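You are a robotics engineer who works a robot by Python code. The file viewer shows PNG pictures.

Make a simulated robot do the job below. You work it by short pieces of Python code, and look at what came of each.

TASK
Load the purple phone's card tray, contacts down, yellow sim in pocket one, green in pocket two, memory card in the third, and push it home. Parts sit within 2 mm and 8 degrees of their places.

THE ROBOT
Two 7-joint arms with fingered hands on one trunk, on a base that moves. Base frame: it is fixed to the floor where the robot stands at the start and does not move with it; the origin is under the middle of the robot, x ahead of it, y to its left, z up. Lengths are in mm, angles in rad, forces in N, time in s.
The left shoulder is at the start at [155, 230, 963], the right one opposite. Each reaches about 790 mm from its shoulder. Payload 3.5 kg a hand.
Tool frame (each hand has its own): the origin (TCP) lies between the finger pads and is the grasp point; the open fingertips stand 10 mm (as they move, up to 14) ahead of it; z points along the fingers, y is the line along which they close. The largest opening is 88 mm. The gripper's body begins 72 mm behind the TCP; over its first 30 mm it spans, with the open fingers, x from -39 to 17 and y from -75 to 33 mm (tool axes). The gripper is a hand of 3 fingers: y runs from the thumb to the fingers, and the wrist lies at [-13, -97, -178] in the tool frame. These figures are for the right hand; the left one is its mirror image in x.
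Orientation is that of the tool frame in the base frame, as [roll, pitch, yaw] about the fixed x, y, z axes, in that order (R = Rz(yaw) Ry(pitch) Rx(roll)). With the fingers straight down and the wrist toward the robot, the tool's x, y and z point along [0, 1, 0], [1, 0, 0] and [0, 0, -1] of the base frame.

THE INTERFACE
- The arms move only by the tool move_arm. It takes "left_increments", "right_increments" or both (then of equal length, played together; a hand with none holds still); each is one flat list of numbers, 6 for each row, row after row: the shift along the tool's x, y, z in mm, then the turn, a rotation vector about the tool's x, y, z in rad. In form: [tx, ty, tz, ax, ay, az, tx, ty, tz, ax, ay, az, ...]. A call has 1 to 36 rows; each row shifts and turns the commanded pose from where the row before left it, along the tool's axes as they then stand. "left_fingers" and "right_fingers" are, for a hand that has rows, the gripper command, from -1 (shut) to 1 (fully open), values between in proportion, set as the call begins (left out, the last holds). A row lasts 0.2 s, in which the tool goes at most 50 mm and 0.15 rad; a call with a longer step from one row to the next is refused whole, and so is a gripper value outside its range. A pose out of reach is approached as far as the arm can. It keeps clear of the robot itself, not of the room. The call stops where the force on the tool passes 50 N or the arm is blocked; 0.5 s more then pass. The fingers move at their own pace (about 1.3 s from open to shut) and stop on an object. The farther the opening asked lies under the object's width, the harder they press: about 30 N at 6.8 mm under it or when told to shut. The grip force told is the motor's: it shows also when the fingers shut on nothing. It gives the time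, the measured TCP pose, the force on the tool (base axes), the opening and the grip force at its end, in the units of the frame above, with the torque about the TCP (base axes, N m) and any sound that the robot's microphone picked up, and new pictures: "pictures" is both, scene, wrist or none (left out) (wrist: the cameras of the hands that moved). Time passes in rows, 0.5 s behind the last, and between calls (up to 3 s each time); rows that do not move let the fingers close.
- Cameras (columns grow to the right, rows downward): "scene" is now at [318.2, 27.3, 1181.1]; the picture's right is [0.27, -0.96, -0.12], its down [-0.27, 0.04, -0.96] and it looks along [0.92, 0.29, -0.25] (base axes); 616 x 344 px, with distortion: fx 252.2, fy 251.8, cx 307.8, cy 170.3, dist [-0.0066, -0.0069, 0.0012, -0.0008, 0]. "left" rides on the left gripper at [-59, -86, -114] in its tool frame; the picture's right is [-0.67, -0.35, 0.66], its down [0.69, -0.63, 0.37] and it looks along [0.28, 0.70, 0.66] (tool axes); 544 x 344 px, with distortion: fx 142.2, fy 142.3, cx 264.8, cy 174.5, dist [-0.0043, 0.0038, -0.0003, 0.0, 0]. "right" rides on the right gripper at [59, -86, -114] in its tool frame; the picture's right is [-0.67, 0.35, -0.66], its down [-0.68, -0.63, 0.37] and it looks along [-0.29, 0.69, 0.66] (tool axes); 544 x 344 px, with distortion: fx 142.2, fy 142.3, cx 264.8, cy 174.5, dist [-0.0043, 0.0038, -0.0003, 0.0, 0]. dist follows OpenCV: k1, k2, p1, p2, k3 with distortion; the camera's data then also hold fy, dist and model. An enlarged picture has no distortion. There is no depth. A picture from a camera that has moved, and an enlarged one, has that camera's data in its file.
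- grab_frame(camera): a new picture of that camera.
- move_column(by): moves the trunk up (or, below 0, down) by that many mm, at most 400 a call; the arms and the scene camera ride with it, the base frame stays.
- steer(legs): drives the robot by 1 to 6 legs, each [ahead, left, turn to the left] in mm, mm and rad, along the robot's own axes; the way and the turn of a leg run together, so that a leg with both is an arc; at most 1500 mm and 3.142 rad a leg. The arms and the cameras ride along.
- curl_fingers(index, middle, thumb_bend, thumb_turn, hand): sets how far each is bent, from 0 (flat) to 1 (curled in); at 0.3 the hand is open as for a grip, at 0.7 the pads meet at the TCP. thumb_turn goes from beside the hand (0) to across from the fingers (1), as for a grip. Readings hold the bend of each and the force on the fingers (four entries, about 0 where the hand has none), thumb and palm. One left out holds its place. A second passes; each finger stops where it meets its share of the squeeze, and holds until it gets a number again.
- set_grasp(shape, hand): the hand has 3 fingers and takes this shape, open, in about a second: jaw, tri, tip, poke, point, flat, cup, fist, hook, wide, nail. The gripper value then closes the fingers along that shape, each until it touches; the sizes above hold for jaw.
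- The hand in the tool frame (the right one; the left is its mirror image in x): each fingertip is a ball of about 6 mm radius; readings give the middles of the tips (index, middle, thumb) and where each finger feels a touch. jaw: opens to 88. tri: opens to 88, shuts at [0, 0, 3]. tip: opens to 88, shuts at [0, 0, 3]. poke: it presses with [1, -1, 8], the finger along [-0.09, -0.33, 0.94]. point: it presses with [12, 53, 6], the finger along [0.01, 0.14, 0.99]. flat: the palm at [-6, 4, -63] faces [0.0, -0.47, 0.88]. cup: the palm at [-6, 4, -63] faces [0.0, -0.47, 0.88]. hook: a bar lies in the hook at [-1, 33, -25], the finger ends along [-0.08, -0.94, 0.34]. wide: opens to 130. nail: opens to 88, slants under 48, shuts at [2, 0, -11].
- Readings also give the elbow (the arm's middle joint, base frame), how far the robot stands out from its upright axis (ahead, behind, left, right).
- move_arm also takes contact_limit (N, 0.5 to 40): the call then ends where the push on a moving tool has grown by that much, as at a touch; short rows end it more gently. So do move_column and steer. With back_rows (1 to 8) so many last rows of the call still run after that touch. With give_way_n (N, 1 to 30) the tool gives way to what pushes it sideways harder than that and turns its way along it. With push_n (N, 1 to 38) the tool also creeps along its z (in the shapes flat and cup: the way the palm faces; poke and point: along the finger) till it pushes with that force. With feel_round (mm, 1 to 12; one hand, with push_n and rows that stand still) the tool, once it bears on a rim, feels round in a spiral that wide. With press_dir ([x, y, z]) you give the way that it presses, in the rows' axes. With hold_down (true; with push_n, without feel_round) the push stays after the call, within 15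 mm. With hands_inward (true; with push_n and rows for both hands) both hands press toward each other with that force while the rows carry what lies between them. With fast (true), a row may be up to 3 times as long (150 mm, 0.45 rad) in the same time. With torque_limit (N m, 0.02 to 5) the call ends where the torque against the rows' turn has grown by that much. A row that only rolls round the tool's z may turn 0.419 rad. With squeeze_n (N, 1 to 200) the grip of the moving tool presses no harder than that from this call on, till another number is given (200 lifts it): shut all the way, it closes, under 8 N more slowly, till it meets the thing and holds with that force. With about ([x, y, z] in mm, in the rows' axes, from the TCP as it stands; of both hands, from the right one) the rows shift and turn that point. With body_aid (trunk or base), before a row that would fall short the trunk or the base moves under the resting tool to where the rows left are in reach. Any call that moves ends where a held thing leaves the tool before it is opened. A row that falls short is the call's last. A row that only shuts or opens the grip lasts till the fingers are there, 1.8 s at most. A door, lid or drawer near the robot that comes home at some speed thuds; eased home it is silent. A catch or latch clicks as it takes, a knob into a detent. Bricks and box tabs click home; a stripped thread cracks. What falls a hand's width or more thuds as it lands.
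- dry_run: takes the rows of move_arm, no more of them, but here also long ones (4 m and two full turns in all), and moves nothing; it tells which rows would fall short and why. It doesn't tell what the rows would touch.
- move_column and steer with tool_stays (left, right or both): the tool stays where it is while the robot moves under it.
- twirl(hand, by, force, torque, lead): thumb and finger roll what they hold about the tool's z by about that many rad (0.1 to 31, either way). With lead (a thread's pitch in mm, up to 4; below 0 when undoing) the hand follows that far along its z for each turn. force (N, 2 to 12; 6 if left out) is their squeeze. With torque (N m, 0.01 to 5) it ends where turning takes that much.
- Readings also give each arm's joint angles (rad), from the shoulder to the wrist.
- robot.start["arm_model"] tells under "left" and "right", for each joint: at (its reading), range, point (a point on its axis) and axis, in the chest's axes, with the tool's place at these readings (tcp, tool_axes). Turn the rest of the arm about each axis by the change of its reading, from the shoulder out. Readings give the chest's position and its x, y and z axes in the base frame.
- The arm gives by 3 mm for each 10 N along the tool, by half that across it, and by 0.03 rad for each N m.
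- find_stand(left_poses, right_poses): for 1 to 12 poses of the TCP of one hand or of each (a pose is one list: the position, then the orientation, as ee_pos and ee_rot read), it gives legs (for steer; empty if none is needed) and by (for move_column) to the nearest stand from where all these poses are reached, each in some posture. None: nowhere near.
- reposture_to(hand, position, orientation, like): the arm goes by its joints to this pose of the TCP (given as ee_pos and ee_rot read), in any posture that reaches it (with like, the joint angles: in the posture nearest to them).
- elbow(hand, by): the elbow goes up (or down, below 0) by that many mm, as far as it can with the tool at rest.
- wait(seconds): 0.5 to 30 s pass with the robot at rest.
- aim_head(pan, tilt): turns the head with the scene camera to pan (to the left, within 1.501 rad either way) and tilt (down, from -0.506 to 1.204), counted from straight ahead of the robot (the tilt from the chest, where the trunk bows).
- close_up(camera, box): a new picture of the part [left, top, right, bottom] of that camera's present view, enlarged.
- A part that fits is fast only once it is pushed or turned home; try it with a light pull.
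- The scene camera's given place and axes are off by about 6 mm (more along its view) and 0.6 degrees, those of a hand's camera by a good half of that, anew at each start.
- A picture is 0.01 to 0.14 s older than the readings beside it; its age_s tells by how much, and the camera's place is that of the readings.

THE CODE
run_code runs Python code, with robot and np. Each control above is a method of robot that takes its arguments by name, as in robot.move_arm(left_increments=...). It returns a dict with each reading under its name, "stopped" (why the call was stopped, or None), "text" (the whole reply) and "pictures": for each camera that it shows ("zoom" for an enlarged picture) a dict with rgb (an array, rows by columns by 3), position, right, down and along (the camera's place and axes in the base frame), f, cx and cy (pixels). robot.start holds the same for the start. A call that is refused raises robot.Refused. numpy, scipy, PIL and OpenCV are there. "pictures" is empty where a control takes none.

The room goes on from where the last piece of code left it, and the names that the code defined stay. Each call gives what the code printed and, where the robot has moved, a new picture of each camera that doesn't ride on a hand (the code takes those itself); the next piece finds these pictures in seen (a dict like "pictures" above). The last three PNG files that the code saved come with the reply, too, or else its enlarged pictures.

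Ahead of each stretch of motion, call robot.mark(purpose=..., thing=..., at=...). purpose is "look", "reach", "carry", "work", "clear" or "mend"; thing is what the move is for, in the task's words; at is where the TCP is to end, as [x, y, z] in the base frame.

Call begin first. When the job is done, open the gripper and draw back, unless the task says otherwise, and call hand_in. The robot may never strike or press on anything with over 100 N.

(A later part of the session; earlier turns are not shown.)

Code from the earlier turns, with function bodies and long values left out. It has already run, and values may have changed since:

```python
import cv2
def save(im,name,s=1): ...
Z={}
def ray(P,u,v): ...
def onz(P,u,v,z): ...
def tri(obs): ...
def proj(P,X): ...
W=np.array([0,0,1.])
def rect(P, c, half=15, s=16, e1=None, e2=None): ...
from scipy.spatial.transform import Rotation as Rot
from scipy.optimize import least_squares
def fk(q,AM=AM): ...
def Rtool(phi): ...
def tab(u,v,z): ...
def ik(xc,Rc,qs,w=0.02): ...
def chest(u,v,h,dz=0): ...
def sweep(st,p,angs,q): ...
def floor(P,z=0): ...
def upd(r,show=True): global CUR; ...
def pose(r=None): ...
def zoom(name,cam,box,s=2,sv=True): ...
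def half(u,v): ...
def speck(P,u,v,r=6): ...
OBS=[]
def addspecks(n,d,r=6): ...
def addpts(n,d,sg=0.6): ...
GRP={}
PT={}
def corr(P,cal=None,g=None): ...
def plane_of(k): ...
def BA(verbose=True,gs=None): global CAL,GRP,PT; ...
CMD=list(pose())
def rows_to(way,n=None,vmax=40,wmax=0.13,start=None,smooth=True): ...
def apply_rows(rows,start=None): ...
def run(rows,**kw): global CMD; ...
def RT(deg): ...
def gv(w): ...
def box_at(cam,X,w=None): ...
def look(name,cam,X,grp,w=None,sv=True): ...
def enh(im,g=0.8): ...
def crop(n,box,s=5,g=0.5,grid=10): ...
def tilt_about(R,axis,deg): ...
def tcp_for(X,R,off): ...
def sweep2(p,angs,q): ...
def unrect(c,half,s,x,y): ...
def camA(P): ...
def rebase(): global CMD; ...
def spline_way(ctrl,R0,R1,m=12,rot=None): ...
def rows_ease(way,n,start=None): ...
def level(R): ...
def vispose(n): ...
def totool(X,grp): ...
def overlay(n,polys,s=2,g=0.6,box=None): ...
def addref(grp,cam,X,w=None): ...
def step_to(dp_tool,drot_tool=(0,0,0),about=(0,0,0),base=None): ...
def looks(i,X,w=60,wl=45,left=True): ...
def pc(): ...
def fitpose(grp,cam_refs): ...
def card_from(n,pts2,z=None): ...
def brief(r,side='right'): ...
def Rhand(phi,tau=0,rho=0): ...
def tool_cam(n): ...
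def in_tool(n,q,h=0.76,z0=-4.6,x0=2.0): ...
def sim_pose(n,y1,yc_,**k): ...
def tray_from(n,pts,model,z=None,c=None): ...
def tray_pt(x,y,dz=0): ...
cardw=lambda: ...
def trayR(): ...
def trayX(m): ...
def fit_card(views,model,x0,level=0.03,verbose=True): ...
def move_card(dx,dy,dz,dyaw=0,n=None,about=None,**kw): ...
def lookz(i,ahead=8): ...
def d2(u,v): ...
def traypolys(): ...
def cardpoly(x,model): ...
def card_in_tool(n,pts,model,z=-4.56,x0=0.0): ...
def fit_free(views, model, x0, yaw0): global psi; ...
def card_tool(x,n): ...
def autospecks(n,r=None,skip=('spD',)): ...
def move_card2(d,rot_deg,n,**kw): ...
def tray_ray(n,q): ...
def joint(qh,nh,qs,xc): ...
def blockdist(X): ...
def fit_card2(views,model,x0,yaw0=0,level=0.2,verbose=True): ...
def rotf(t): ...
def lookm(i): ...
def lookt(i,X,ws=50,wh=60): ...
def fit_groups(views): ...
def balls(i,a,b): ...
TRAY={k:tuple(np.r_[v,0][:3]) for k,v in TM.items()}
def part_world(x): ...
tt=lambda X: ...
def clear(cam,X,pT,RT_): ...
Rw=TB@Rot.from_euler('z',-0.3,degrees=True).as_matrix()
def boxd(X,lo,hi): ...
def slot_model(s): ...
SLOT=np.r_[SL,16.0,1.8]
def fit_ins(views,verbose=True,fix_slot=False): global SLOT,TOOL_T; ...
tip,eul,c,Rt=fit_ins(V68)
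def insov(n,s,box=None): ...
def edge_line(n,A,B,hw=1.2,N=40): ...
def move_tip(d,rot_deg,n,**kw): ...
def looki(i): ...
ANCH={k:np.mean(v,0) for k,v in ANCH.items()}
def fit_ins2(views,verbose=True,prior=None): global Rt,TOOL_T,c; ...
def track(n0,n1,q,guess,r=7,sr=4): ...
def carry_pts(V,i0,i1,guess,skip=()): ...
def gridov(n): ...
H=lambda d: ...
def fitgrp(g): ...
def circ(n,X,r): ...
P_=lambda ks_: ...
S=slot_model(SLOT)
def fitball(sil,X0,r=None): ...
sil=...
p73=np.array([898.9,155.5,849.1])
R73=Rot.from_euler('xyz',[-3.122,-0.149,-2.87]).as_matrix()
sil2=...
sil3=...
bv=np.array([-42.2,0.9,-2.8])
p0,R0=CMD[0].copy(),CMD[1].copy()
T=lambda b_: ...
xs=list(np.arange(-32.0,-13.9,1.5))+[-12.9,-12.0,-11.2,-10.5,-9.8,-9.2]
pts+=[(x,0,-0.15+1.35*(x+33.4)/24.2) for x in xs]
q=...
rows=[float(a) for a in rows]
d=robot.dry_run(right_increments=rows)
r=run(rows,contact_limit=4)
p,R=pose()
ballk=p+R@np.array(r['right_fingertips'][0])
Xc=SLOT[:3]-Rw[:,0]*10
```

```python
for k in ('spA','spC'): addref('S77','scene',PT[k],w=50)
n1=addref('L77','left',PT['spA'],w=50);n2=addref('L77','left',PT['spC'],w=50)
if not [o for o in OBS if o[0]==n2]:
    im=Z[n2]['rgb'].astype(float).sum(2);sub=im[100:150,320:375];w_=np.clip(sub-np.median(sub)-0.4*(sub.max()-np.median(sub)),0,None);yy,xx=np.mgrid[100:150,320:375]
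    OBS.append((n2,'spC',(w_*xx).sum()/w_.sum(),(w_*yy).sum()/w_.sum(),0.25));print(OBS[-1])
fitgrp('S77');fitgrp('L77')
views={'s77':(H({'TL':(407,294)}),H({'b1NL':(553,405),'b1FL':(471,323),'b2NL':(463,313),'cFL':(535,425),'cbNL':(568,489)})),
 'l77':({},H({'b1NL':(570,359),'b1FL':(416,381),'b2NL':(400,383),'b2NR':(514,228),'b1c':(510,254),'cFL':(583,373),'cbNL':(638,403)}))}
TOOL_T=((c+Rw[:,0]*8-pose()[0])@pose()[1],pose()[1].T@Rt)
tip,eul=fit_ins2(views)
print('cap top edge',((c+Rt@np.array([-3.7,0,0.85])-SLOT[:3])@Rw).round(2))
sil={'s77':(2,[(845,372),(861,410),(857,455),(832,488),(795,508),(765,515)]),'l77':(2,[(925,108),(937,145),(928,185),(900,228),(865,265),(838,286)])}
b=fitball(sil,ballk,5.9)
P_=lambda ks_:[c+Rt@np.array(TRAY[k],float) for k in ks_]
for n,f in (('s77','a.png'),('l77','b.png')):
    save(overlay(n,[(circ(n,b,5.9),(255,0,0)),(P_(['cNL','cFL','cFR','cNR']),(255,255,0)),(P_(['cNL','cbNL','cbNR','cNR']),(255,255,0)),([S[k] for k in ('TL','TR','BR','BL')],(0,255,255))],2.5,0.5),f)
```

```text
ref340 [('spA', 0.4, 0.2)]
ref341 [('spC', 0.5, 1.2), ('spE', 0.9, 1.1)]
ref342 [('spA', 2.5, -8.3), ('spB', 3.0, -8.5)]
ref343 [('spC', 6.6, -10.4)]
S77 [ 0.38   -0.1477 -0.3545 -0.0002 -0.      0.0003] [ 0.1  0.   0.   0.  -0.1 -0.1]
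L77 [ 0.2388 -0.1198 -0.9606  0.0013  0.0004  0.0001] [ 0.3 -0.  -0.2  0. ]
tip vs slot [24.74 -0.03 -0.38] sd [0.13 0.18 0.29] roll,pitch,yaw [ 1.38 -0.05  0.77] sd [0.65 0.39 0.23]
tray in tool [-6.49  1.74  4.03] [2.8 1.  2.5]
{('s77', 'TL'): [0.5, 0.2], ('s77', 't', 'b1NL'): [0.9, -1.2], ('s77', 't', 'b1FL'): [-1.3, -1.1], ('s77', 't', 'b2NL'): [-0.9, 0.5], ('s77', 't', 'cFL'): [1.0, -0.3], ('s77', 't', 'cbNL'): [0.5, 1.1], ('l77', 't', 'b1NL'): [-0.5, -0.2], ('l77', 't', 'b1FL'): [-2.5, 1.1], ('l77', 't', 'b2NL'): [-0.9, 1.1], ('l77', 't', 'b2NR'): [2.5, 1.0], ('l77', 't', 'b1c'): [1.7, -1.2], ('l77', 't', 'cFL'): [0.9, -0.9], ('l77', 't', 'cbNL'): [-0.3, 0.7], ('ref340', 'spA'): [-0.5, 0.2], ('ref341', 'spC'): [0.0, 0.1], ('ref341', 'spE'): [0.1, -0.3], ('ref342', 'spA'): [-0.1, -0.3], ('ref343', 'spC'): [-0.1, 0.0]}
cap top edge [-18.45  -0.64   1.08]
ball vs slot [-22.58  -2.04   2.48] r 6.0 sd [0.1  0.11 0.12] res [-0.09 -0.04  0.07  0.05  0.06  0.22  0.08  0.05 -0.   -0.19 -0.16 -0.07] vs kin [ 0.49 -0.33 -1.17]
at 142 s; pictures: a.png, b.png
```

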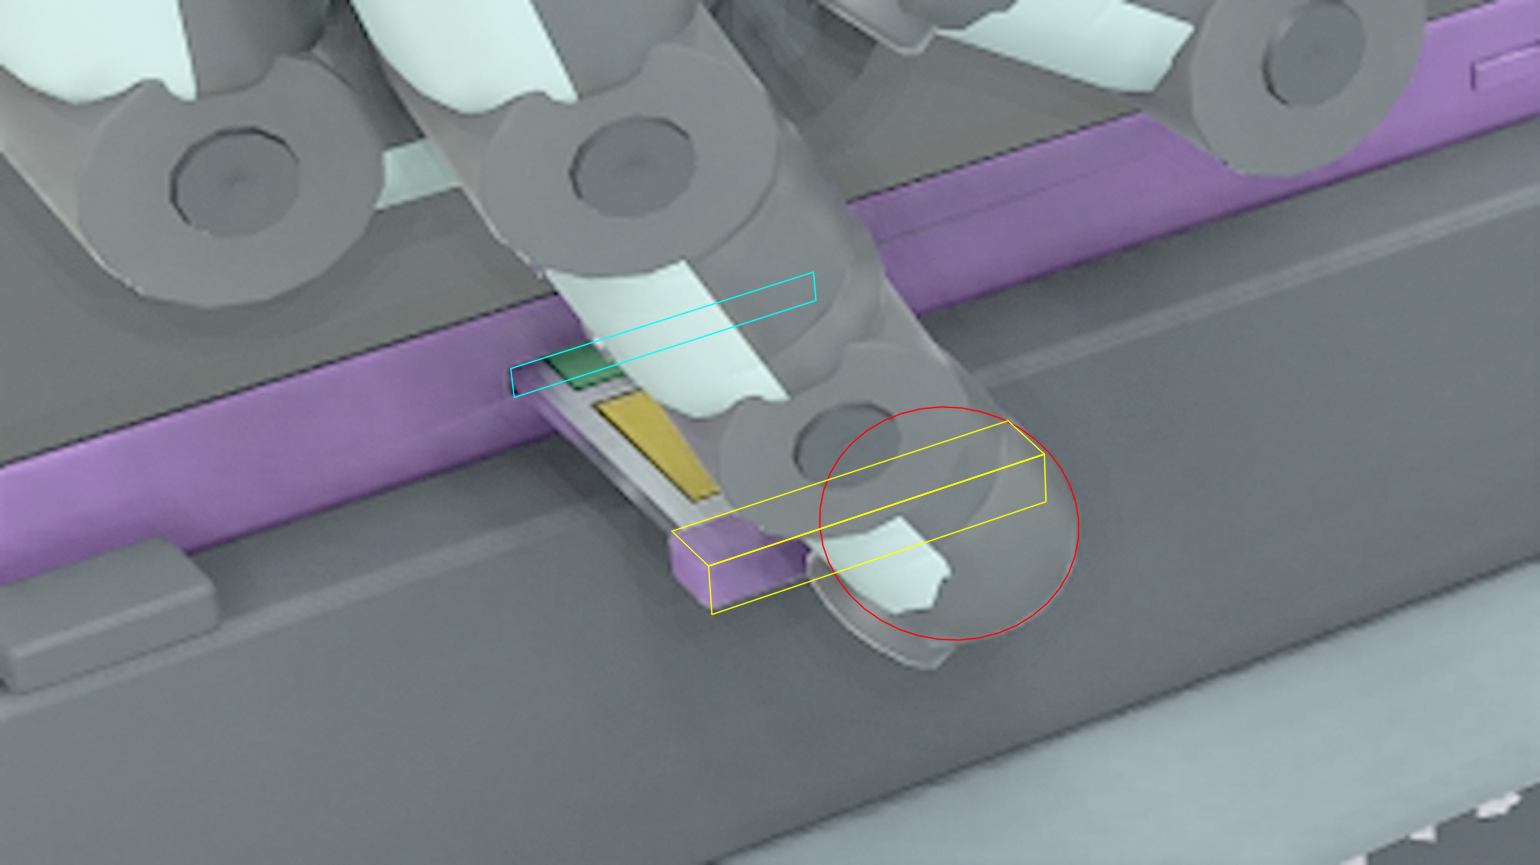

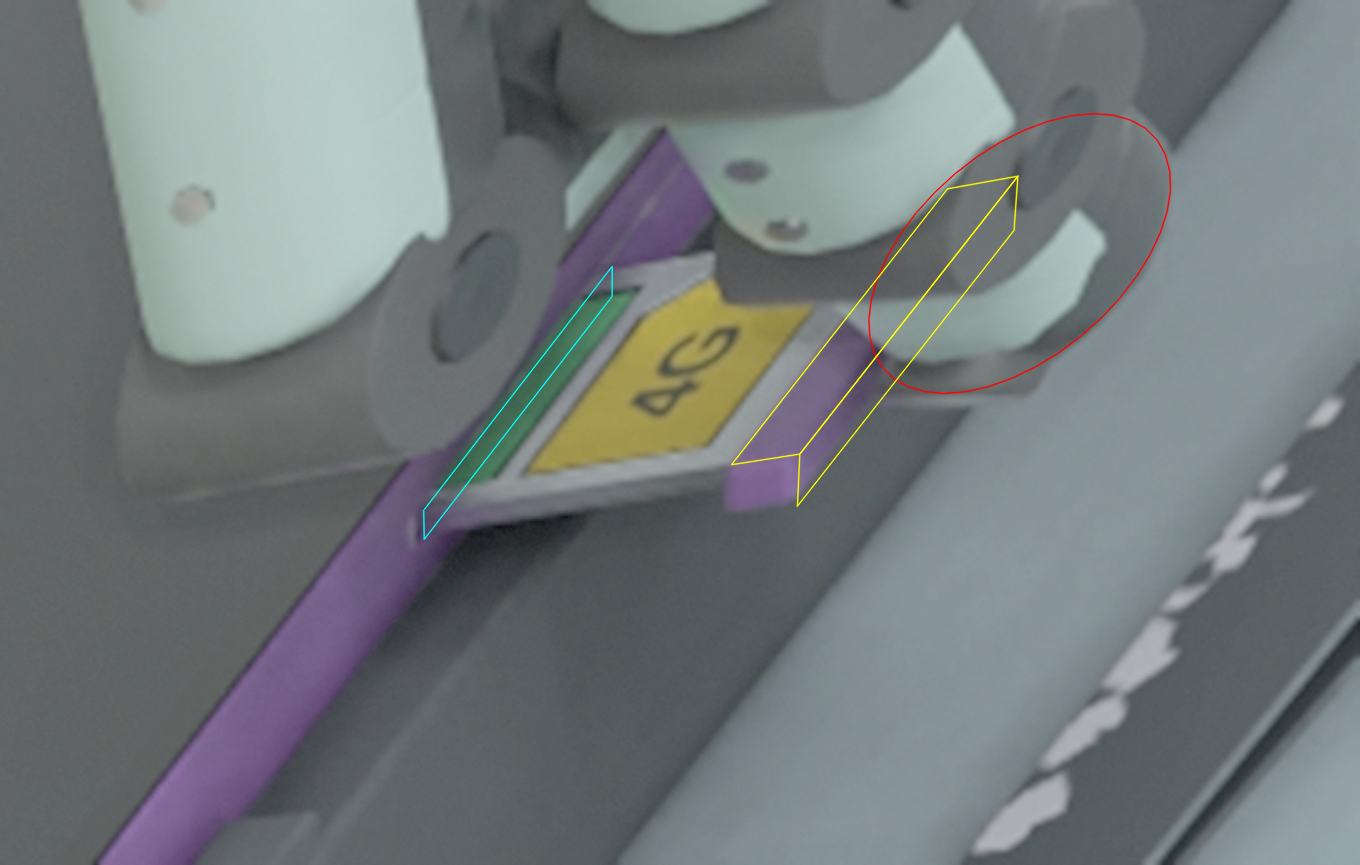

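```python
rebase();p,R=pose();print('cmd-meas',((CMD[0]-p)@Rw).round(2))
p0,R0=CMD[0].copy(),CMD[1].copy()
steps=[(0.2,0.6,-0.7),(0.8,0.3,-0.2)]+[(1.3,0,0)]*7+[(1.0,0,0.03),(0.8,0,0.03)]+[(0.6,0,0.03)]*10
print(np.sum(steps,0))
rows=[]
for s_ in steps: rows+=[float(a) for a in R0.T@(Rw@np.array(s_))]+[0.,0.,0.]
q=p0+Rw@np.array([15.6,0.9,-0.6])
robot.mark(purpose='work',thing='card tray',at=[float(a) for a in q])
r=run(rows,contact_limit=7)
print([l for l in r['text'].split('\n') if 'sound' in l.lower() or 'click' in l.lower() or 'heard' in l.lower()],[k for k in r if k not in CUR or 'sound' in k])
p,R=pose();ballk=p+R@np.array(r['right_fingertips'][0]);print('ball (kin + offset)',((ballk-SLOT[:3])@Rw+[.45,0,-1.3]).round(1))
Xc=SLOT[:3]-Rw[:,0]*4
look('s78','scene',Xc,'S78',w=50,sv=False);look('h78','right',Xc,'R78',w=60,sv=False);look('l78','left',Xc,'L78',w=35,sv=False)
for n,f in (('s78','a.png'),('h78','b.png'),('l78','c.png')):
    save(enh(cv2.resize(Z[n]['rgb'],None,fx=2,fy=2,interpolation=cv2.INTER_CUBIC),0.55),f)
```

```text
cmd-meas [0. 0. 0.]
[17.9   0.9  -0.54]
t 146.3 stopped stopped in row 19 (right hand): the force on the tool changed by as much as was asked; the commanded pose now lies on the row's line, as far along as the tool got
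ee_pos [908.1, 157.0, 857.1]; ee_rot [-3.121, -0.148, -2.872]; wrist_force [-0.6, -0.4, 0.4]; width 0.0; grip_force 0.0; finger forces [1.3, 0.0, 0.0, 0.0, 0.0, 0.1]; fingertips [[2.2, 0.9, 2.2], [-6.3, -3.4, -40.2], [4.4, -3.0, -34.7]]; touch [[-3.0, 1.4, 2.3], None, None]; bend [0.71, 0.93, 1.0, 1.0]; joint angles [1.881, 1.005, -1.117, 1.18, -1.56, 1.929, 1.484]
["stopped in row 19 (right hand): the force on the tool changed by as much as was asked; the commanded pose now lies on the row's line, as far along as the tool got"]
meas-cmd (tab) [-4.47 -0.45 -1.36] rot mrad [0. 1. 0.] TCP tab [ 913.09 -124.77  857.1 ]
[] []
ball (kin + offset) [-9.2 -0.7  0.1]
at 146 s; pictures: scene, a.png, b.png, c.png
```

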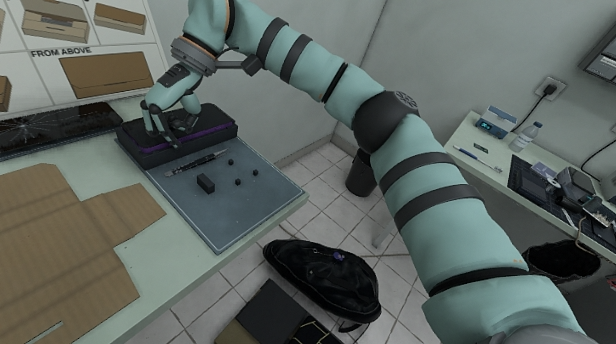

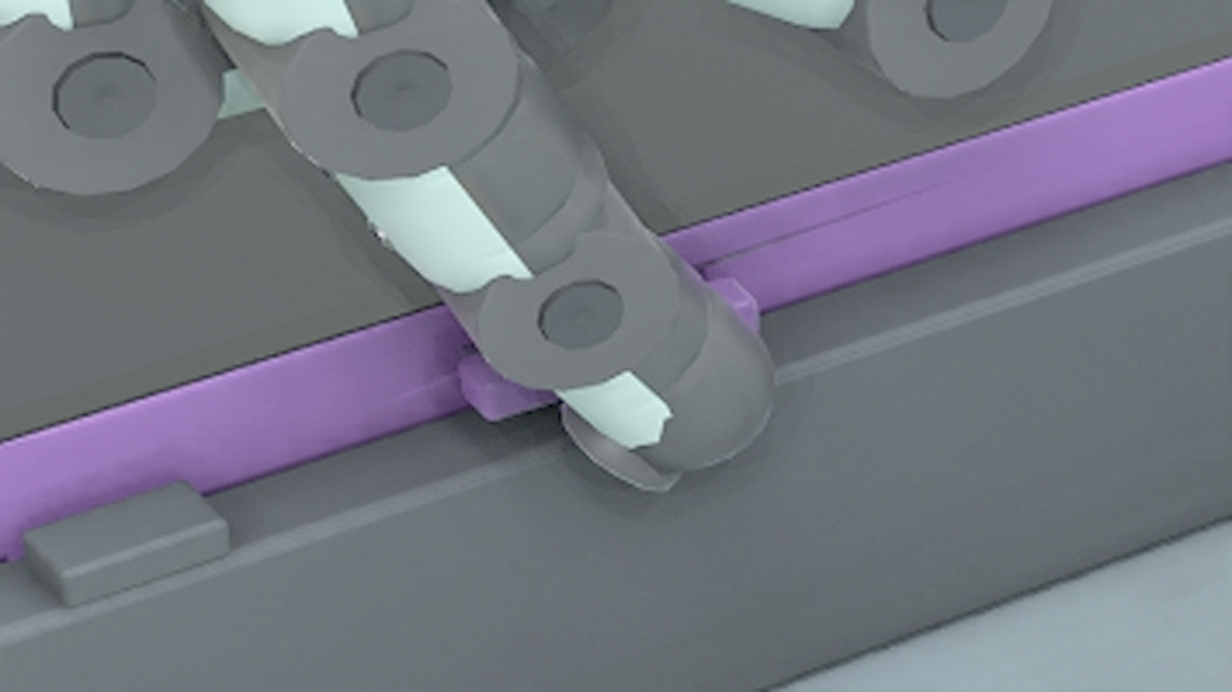

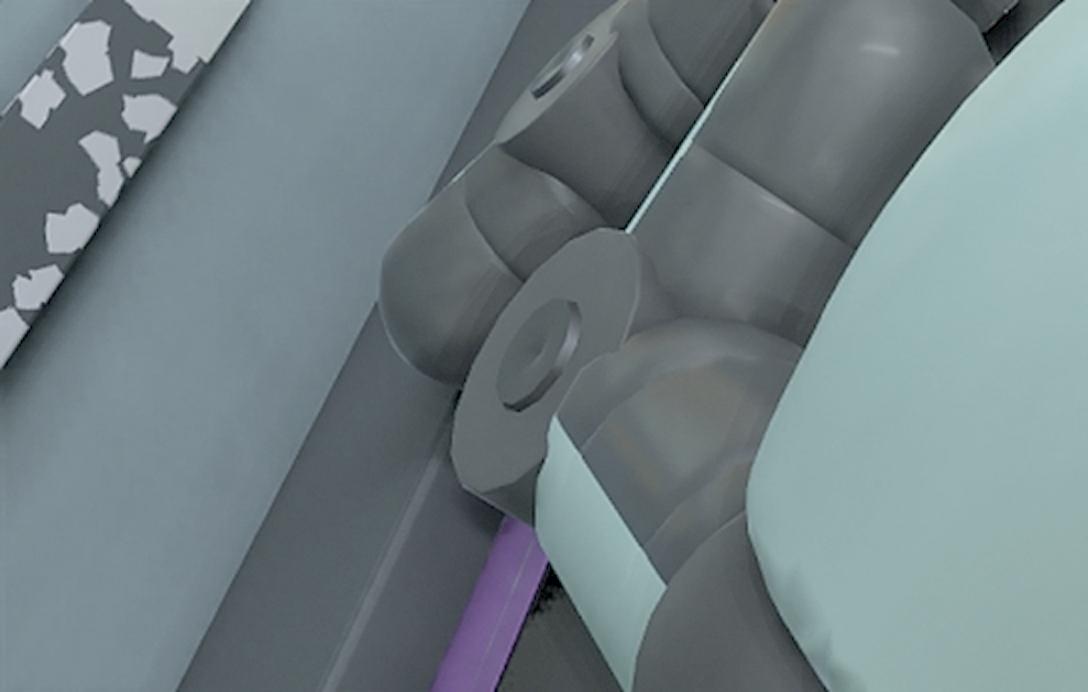

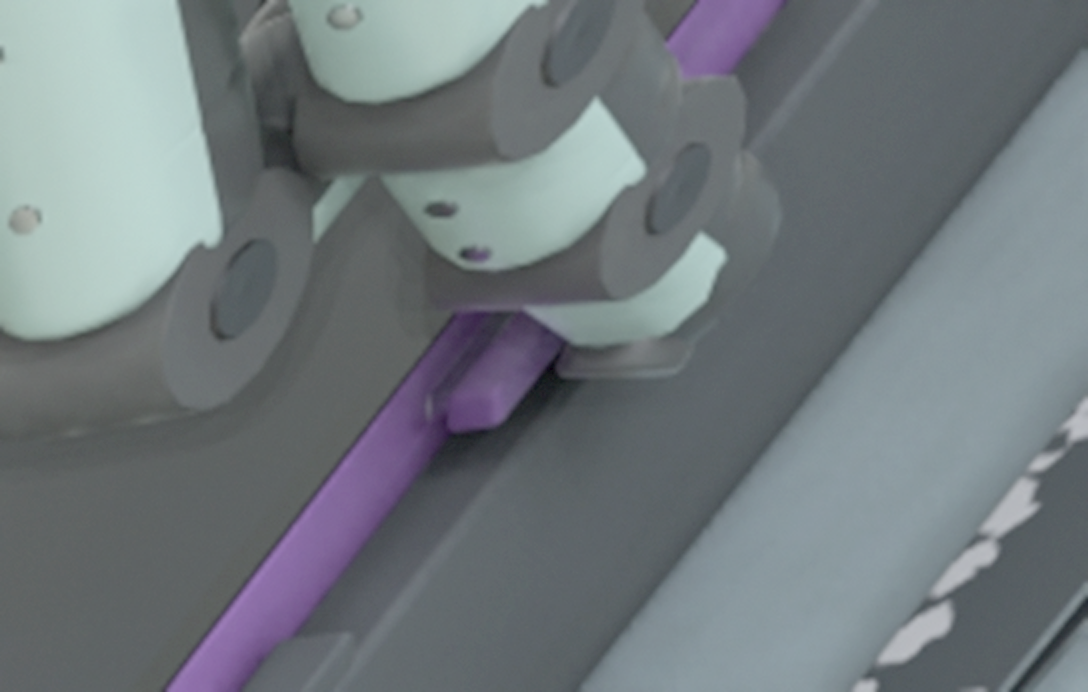

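```python
print(r['text'])
def refs(i):
    for k in ('spA','spC'): addref(f'S{i}','scene',PT[k],w=50);addref(f'L{i}','left',PT[k],w=50)
    fitgrp(f'S{i}');fitgrp(f'L{i}')
refs(78)
save(crop('s78',(210,115,410,235),7,0.5),'a.png');save(crop('l78',(190,145,310,235),11,0.45),'b.png')
```

```text
t: 146.3
left_ee_pos: [655.0, 526.2, 1072.9]
left_ee_rot: [-3.14, 0.002, 1.667]
left_wrist_force: [0.8, 0.5, 0.5]
left_wrist_torque: [0.01, 0.0, 0.0]
left_width: 87.5
left_grip_force: 0.0
left_shape: jaw
left_bend: [0.3, 0.3, 0.3, 0.97]
left_finger forces: [0.1, 0.0, 0.1, 0.0, 0.0, 0.0]
left_fingertips: [[-5.1, 49.0, 2.0], [8.6, 49.5, 2.7], [0.6, -50.3, 1.2]]
left_joint angles: [2.431, 1.66, -0.853, 2.176, 2.859, -2.428, 2.089]
left_elbow: [487.6, 757.3, 1093.6]
right_ee_pos: [908.1, 157.0, 857.1]
right_ee_rot: [-3.121, -0.148, -2.872]
right_wrist_force: [-0.6, -0.4, 0.4]
right_wrist_torque: [-0.01, 0.03, -0.03]
right_width: 0.0
right_grip_force: 0.0
right_shape: poke
right_bend: [0.71, 0.93, 1.0, 1.0]
right_finger forces: [1.3, 0.0, 0.0, 0.0, 0.0, 0.1]
right_fingertips: [[2.2, 0.9, 2.2], [-6.3, -3.4, -40.2], [4.4, -3.0, -34.7]]
right_touch: [[-3.0, 1.4, 2.3], -, -]
right_joint angles: [1.881, 1.005, -1.117, 1.18, -1.56, 1.929, 1.484]
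right_elbow: [730.9, -81.1, 985.0]
right joints allow a turn about the tool's z of: [1.047, -0.524]
trunk travel left (down, up): [-56.0, 399.0]
robot x, y, heading: [276.1, 250.8, 0.087]
stands out: [722.0, 253.0, 552.0, 442.0]
chest position: [371.9, 261.7, 955.4]
chest axes: [[0.9087, 0.0861, -0.4084], [-0.0944, 0.9955, -0.0002], [0.4066, 0.0387, 0.9128]]
head pan, tilt: [-0.723, 0.422]
stopped in row 19 (right hand): the force on the tool changed by as much as was asked; the commanded pose now lies on the row's line, as far along as the tool got
ref347 [('spA', 1.0, 0.4)]
ref348 [('spA', 3.1, -9.0), ('spB', 3.8, -9.2)]
ref349 [('spC', 1.3, 1.3), ('spE', 1.5, 1.2)]
ref350 []
S78 [ 0.4846 -0.0509 -0.4041 -0.0002 -0.      0.0001] [ 0.2  0.1 -0.1  0.  -0.  -0.1]
L78 [-0.137   0.4037 -0.4607  0.0012  0.0007  0.0003] [0. 0.]
at 146 s; pictures: a.png, b.png
```

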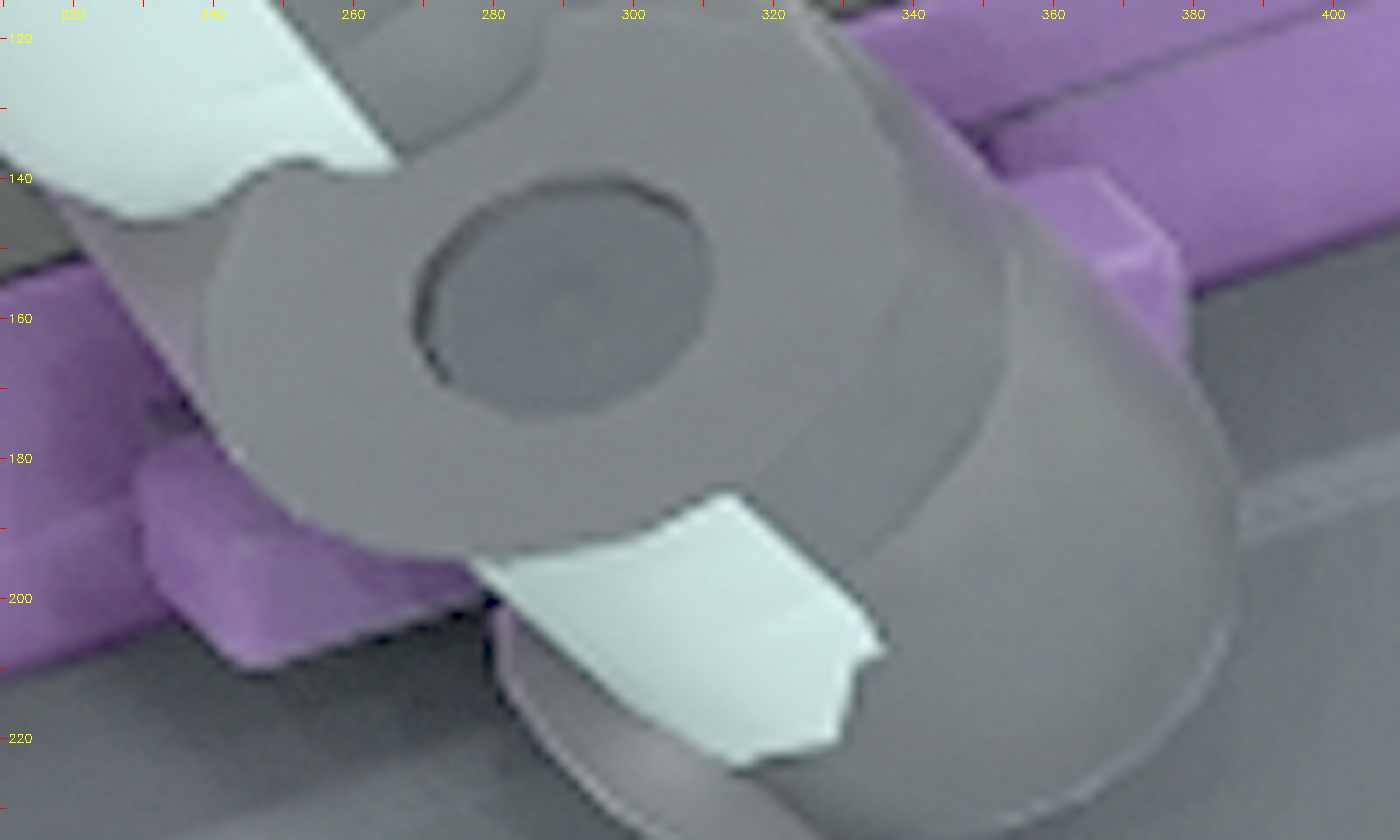

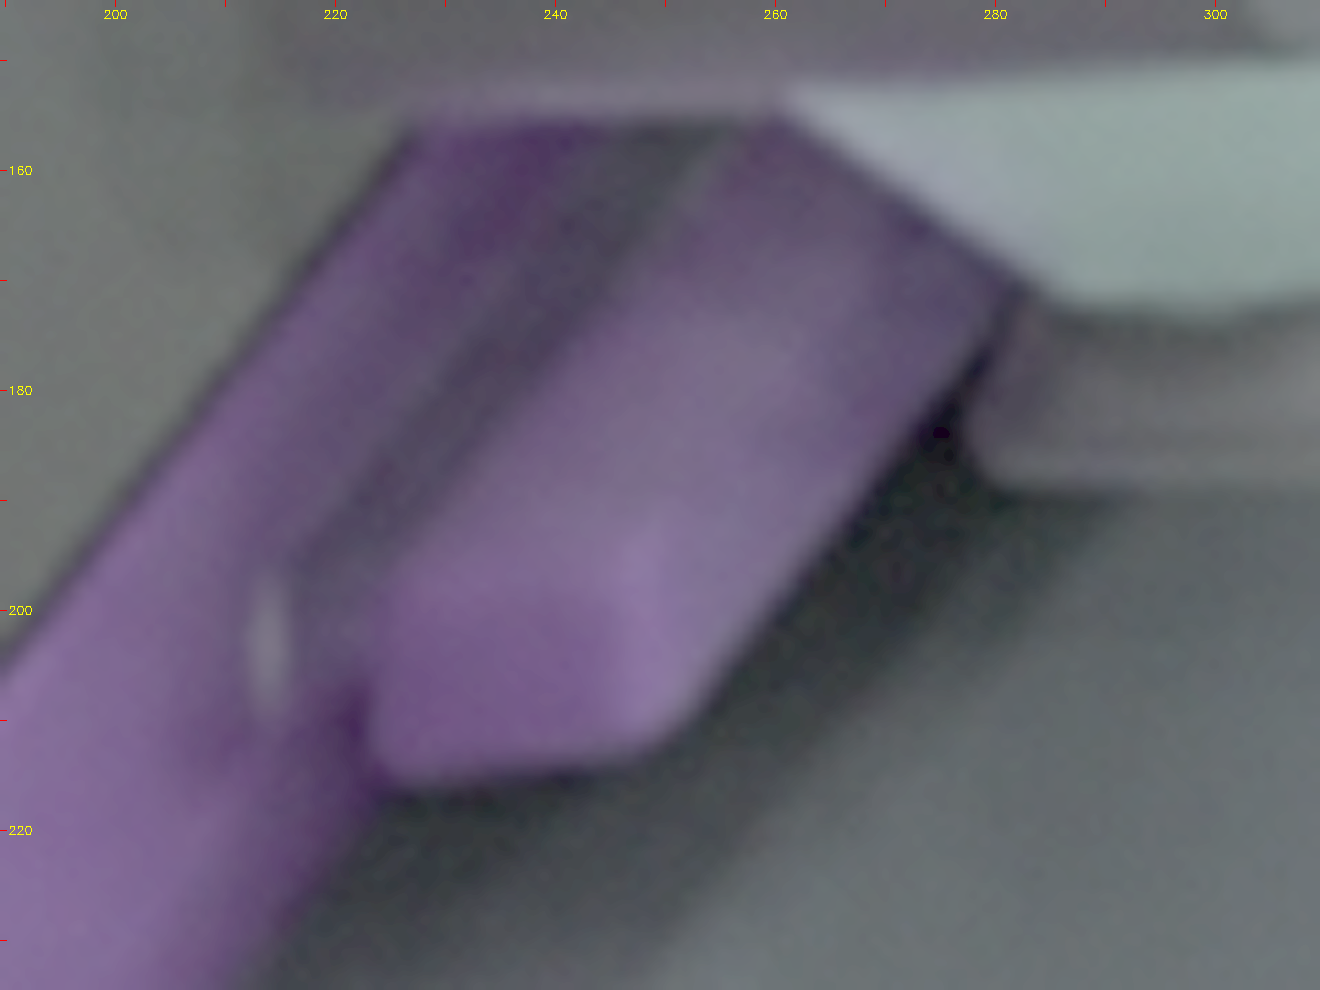

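```python
def speck_left(n):
    if not [o for o in OBS if o[0]==n]:
        im=Z[n]['rgb'].astype(float).sum(2);sub=im[100:150,320:375];w_=np.clip(sub-np.median(sub)-0.4*(sub.max()-np.median(sub)),0,None);yy,xx=np.mgrid[100:150,320:375]
        OBS.append((n,'spC',(w_*xx).sum()/w_.sum(),(w_*yy).sum()/w_.sum(),0.25));print(OBS[-1])
speck_left('ref350');fitgrp('L78')
A_=lambda d:{k:np.array(v,float) for k,v in d.items()}
views={'s78':(A_({'TL':(229.5,172.5),'TR':(349.5,133.5)}),A_({'cFL':(228.5,180.5),'cbNL':(245,212),'cFR':(366.5,137.5),'cNR':(379,150.5)})),
 'l78':({},A_({'cFL':(223.3,199),'cbNL':(250,213.5),'cNL':(250,195.5)}))}
c_prev,Rt_prev=c.copy(),Rt.copy()
# only the advance is free: the slot guides the rest
def fgap(x):
    res=[]
    for n,(sp_,tp_) in views.items():
        Q=corr(Z[n]);c_=SLOT[:3]+Rw@np.array([x[0],x[1],x[2]])
        for k,q in tp_.items(): res+=list(proj(Q,c_+Rw@np.array(TRAY[k]))-q)
    return np.r_[res,x[1]/0.3,(x[2]-0.5)/0.3]
s=least_squares(fgap,[-1,0,0.5]);print('tray origin vs slot',s.x.round(2),'gap',round(0.5-s.x[0],2),s.fun.round(1))
c=SLOT[:3]+Rw@s.x;Rt=Rw.copy()
sil={'s78':(2,[(755,345),(772,382),(768,420),(745,450),(710,468),(685,473)]),'l78':(2,[(765,172),(781,205),(775,240),(748,282),(715,320)])}
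b=fitball(sil,ballk,5.9)
led=[SLOT[:3]+Rw@np.array(v) for v in ((-5.5,30,-4.3),(-5.5,-30,-4.3),(0,-30,-4.3),(0,30,-4.3))]
top=[SLOT[:3]+Rw@np.array(v) for v in ((0,30,4.2),(0,-30,4.2))]
for n,f in (('s78','a.png'),('l78','b.png')):
    save(overlay(n,[(circ(n,b,5.9),(255,0,0)),(P_(['cNL','cFL','cFR','cNR']),(255,255,0)),(P_(['cNL','cbNL','cbNR','cNR']),(255,255,0)),([S[k] for k in ('TL','TR','BR','BL')],(0,255,255)),(led,(0,255,0)),(top,(0,255,0))],4,0.5,box=(130,70,430,280)),f)
```

```text
('ref350', 'spC', np.float64(346.3720850086158), np.float64(121.5551981619759), 0.25)
L78 [ 0.2327 -0.0647 -0.972   0.0016  0.0003 -0.0001] [ 0.3 -0.1 -0.2  0.1]
tray origin vs slot [-0.95  0.15  0.48] gap 1.45 [ 0.9 -1.2  0.6  0.3 -1.2 -1.6  0.2 -1.4  1.6  0.9  0.5  2.2  0.3  0.7  0.5 -0.1]
ball vs slot [-9.17 -0.18  1.28] r 6.0 sd [0.1  0.1  0.12] res [-0.45 -0.04  0.21  0.23  0.15  0.14  0.16  0.18  0.03 -0.41 -0.43] vs kin [ 0.5   0.5  -0.16]
at 146 s; pictures: a.png, b.png
```

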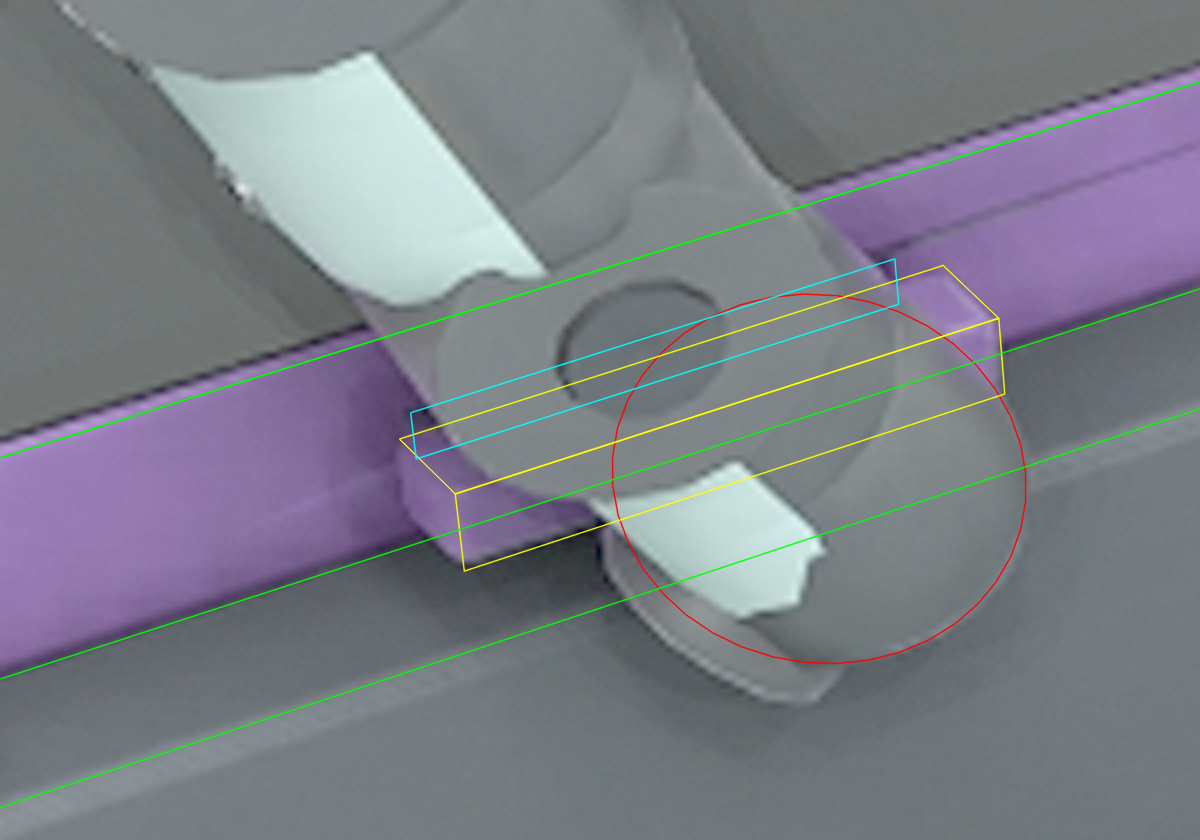

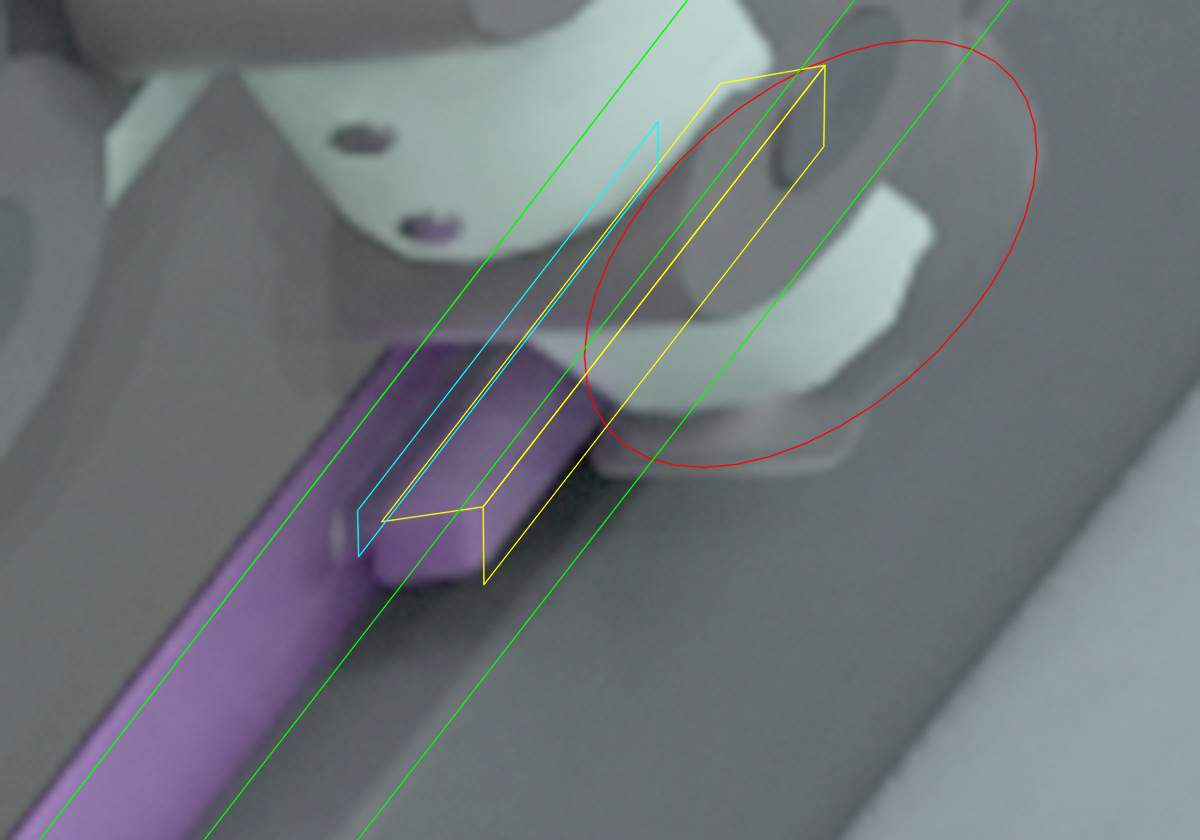

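```python
Qs,Ql=corr(Z['s78']),corr(Z['l78'])
rel=lambda X:((X-SLOT[:3])@Rw).round(2)
for sp_ in ((333.7,245.7),(340,238),(320,244)):
    for lp in ((338.7,186.7),(345,177)):
        X,e=tri([(Qs,*sp_),(Ql,*lp)]);print(sp_,lp,rel(X),e)
def onv(Q,u,v,vv):
    o,d=ray(Q,u,v);t=(vv-(o-SLOT[:3])@Rw[:,1])/(d@Rw[:,1]);return o+t*d
for vv in (0,1,2,3,4,5): print(vv,'inner corner',rel(onv(Ql,279.5,188.7,vv)),'outer',rel(onv(Ql,338.7,186.7,vv)),'scene outline',rel(onv(Qs,281.5,212.5,vv)),rel(onv(Qs,300,232.5,vv)))
# DIP hub
X,e=tri([(Qs,*half(580,315)),(Ql,*half(680,188))]);print('hub',rel(X),e)
X,e=tri([(corr(Z['s77']),*half(678,356)),(corr(Z['l77']),*half(843,119))]);print('hub77',rel(X),e)
X,e=tri([(corr(Z['s76']),*half(728,455)),(corr(Z['l76']),*half(961,150))]);print('hub76',rel(X),e)
# ledge edge from the two views
for n,pts_ in (('s78',[half(100,611),half(450,487),half(900,337),half(1200,228)]),('l78',[half(400,600),half(480,497),half(800,92),half(860,15)])):
    print(n,[rel(onz(corr(Z[n]),u,v,SLOT[2]-4.3)) for u,v in pts_])
```

```text
(333.7, 245.7) (338.7, 186.7) [-11.23   1.66  -5.77] [0.07, 0.07]
(333.7, 245.7) (345, 177) [-12.41   2.24  -4.23] [0.4, 0.4]
(340, 238) (338.7, 186.7) [-10.3    0.33  -6.37] [0.45, 0.45]
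(340, 238) (345, 177) [-11.49   0.91  -4.84] [0.1, 0.1]
(320, 244) (338.7, 186.7) [-12.6    4.1   -3.56] [0.01, 0.01]
(320, 244) (345, 177) [-13.77   4.66  -2.04] [0.32, 0.32]
0 inner corner [-2.89  0.   -6.07] outer [-10.25   0.    -7.15] scene outline [  4.75   0.   -12.29] [  0.42  -0.   -12.64]
1 inner corner [-3.48  1.   -5.2 ] outer [-10.83   1.    -6.28] scene outline [  2.72   1.   -10.43] [ -1.59   1.   -10.79]
2 inner corner [-4.07  2.   -4.33] outer [-11.4   2.   -5.4] scene outline [ 0.68  2.   -8.58] [-3.6   2.   -8.93]
3 inner corner [-4.67  3.   -3.46] outer [-11.97   3.    -4.53] scene outline [-1.36  3.   -6.72] [-5.61  3.   -7.07]
4 inner corner [-5.26  4.   -2.59] outer [-12.55   4.    -3.66] scene outline [-3.4   4.   -4.87] [-7.62  4.   -5.21]
5 inner corner [-5.85  5.   -1.72] outer [-13.12   5.    -2.78] scene outline [-5.44  5.   -3.01] [-9.63  5.   -3.36]
hub [-14.74   7.83  13.71] [0.17, 0.17]
hub77 [-28.16   5.77  14.77] [0.03, 0.03]
hub76 [-48.44   6.13  10.86] [0.03, 0.03]
s78 [array([-6.72, 34.59, -4.3 ]), array([-6.11, 12.81, -4.3 ]), array([ -6.1 , -17.37,  -4.3 ]), array([ -5.24, -39.88,  -4.3 ])]
l78 [array([-5.01, 20.63, -4.3 ]), array([-5.01, 12.05, -4.3 ]), array([ -5.4 , -20.98,  -4.3 ]), array([ -5.41, -27.17,  -4.3 ])]
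at 146 s; pictures: none, as the robot has not moved
```

```python
rebase();p0,R0=CMD[0].copy(),CMD[1].copy()
steps=[(-0.1,0,1.2),(0.3,0,0.8)]+[(0.5,0,0.0)]*15
rows=[]
for s_ in steps: rows+=[float(a) for a in R0.T@(Rw@np.array(s_))]+[0.,0.,0.]
q=p0+Rw@np.array([1.9,0,2.0])
robot.mark(purpose='work',thing='card tray',at=[float(a) for a in q])
keys0=set(CUR)
r=run(rows,contact_limit=12)
print([l for l in r['text'].split('\n') if not l.startswith(('left_','right_'))],set(r)-keys0)
p,R=pose();ballk=p+R@np.array(r['right_fingertips'][0]);print('ball (kin)',((ballk-SLOT[:3])@Rw).round(1))
look('s79','scene',Xc,'S79',w=50,sv=False);look('l79','left',Xc,'L79',w=35,sv=False)
save(crop('s79',(190,95,410,255),6,0.5),'a.png');save(crop('l79',(180,125,360,245),7,0.45),'b.png')
```

```text
t 150.0 stopped stopped in row 16 (right hand): the force on the tool changed by as much as was asked; the commanded pose now lies on the row's line, as far along as the tool got
ee_pos [911.8, 156.1, 861.3]; ee_rot [-3.122, -0.149, -2.87]; wrist_force [-5.9, -2.8, 0.7]; width 0.0; grip_force 0.1; finger forces [6.4, 0.1, 0.0, 0.0, 0.1, 0.1]; fingertips [[2.6, 1.3, 3.4], [-6.3, -3.4, -40.2], [4.4, -3.0, -34.7]]; touch [[-3.3, 3.6, 3.3], None, None]; bend [0.71, 0.93, 1.0, 1.0]; joint angles [1.894, 0.991, -1.127, 1.147, -1.564, 1.946, 1.461]
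['heard: snap', "stopped in row 16 (right hand): the force on the tool changed by as much as was asked; the commanded pose now lies on the row's line, as far along as the tool got"]
meas-cmd (tab) [-4.44 -1.94  2.2 ] rot mrad [1.  1.  1.9] TCP tab [ 916.34 -126.74  861.3 ]
['t: 150.0', "right joints allow a turn about the tool's z of: [1.047, -0.524]", 'trunk travel left (down, up): [-56.0, 399.0]', 'robot x, y, heading: [276.1, 250.7, 0.087]', 'stands out: [725.0, 253.0, 552.0, 438.0]', 'chest position: [371.1, 261.3, 955.5]', 'chest axes: [[0.9091, 0.0863, -0.4076], [-0.0944, 0.9955, 0.0003], [0.4058, 0.0382, 0.9131]]', 'head pan, tilt: [-0.723, 0.422]', 'heard: snap', "stopped in row 16 (right hand): the force on the tool changed by as much as was asked; the commanded pose now lies on the row's line, as far along as the tool got"] {'heard', 'stopped in row 16 (right hand)'}
ball (kin) [-7.  -2.3  4.5]
at 150 s; pictures: scene, a.png, b.png
```

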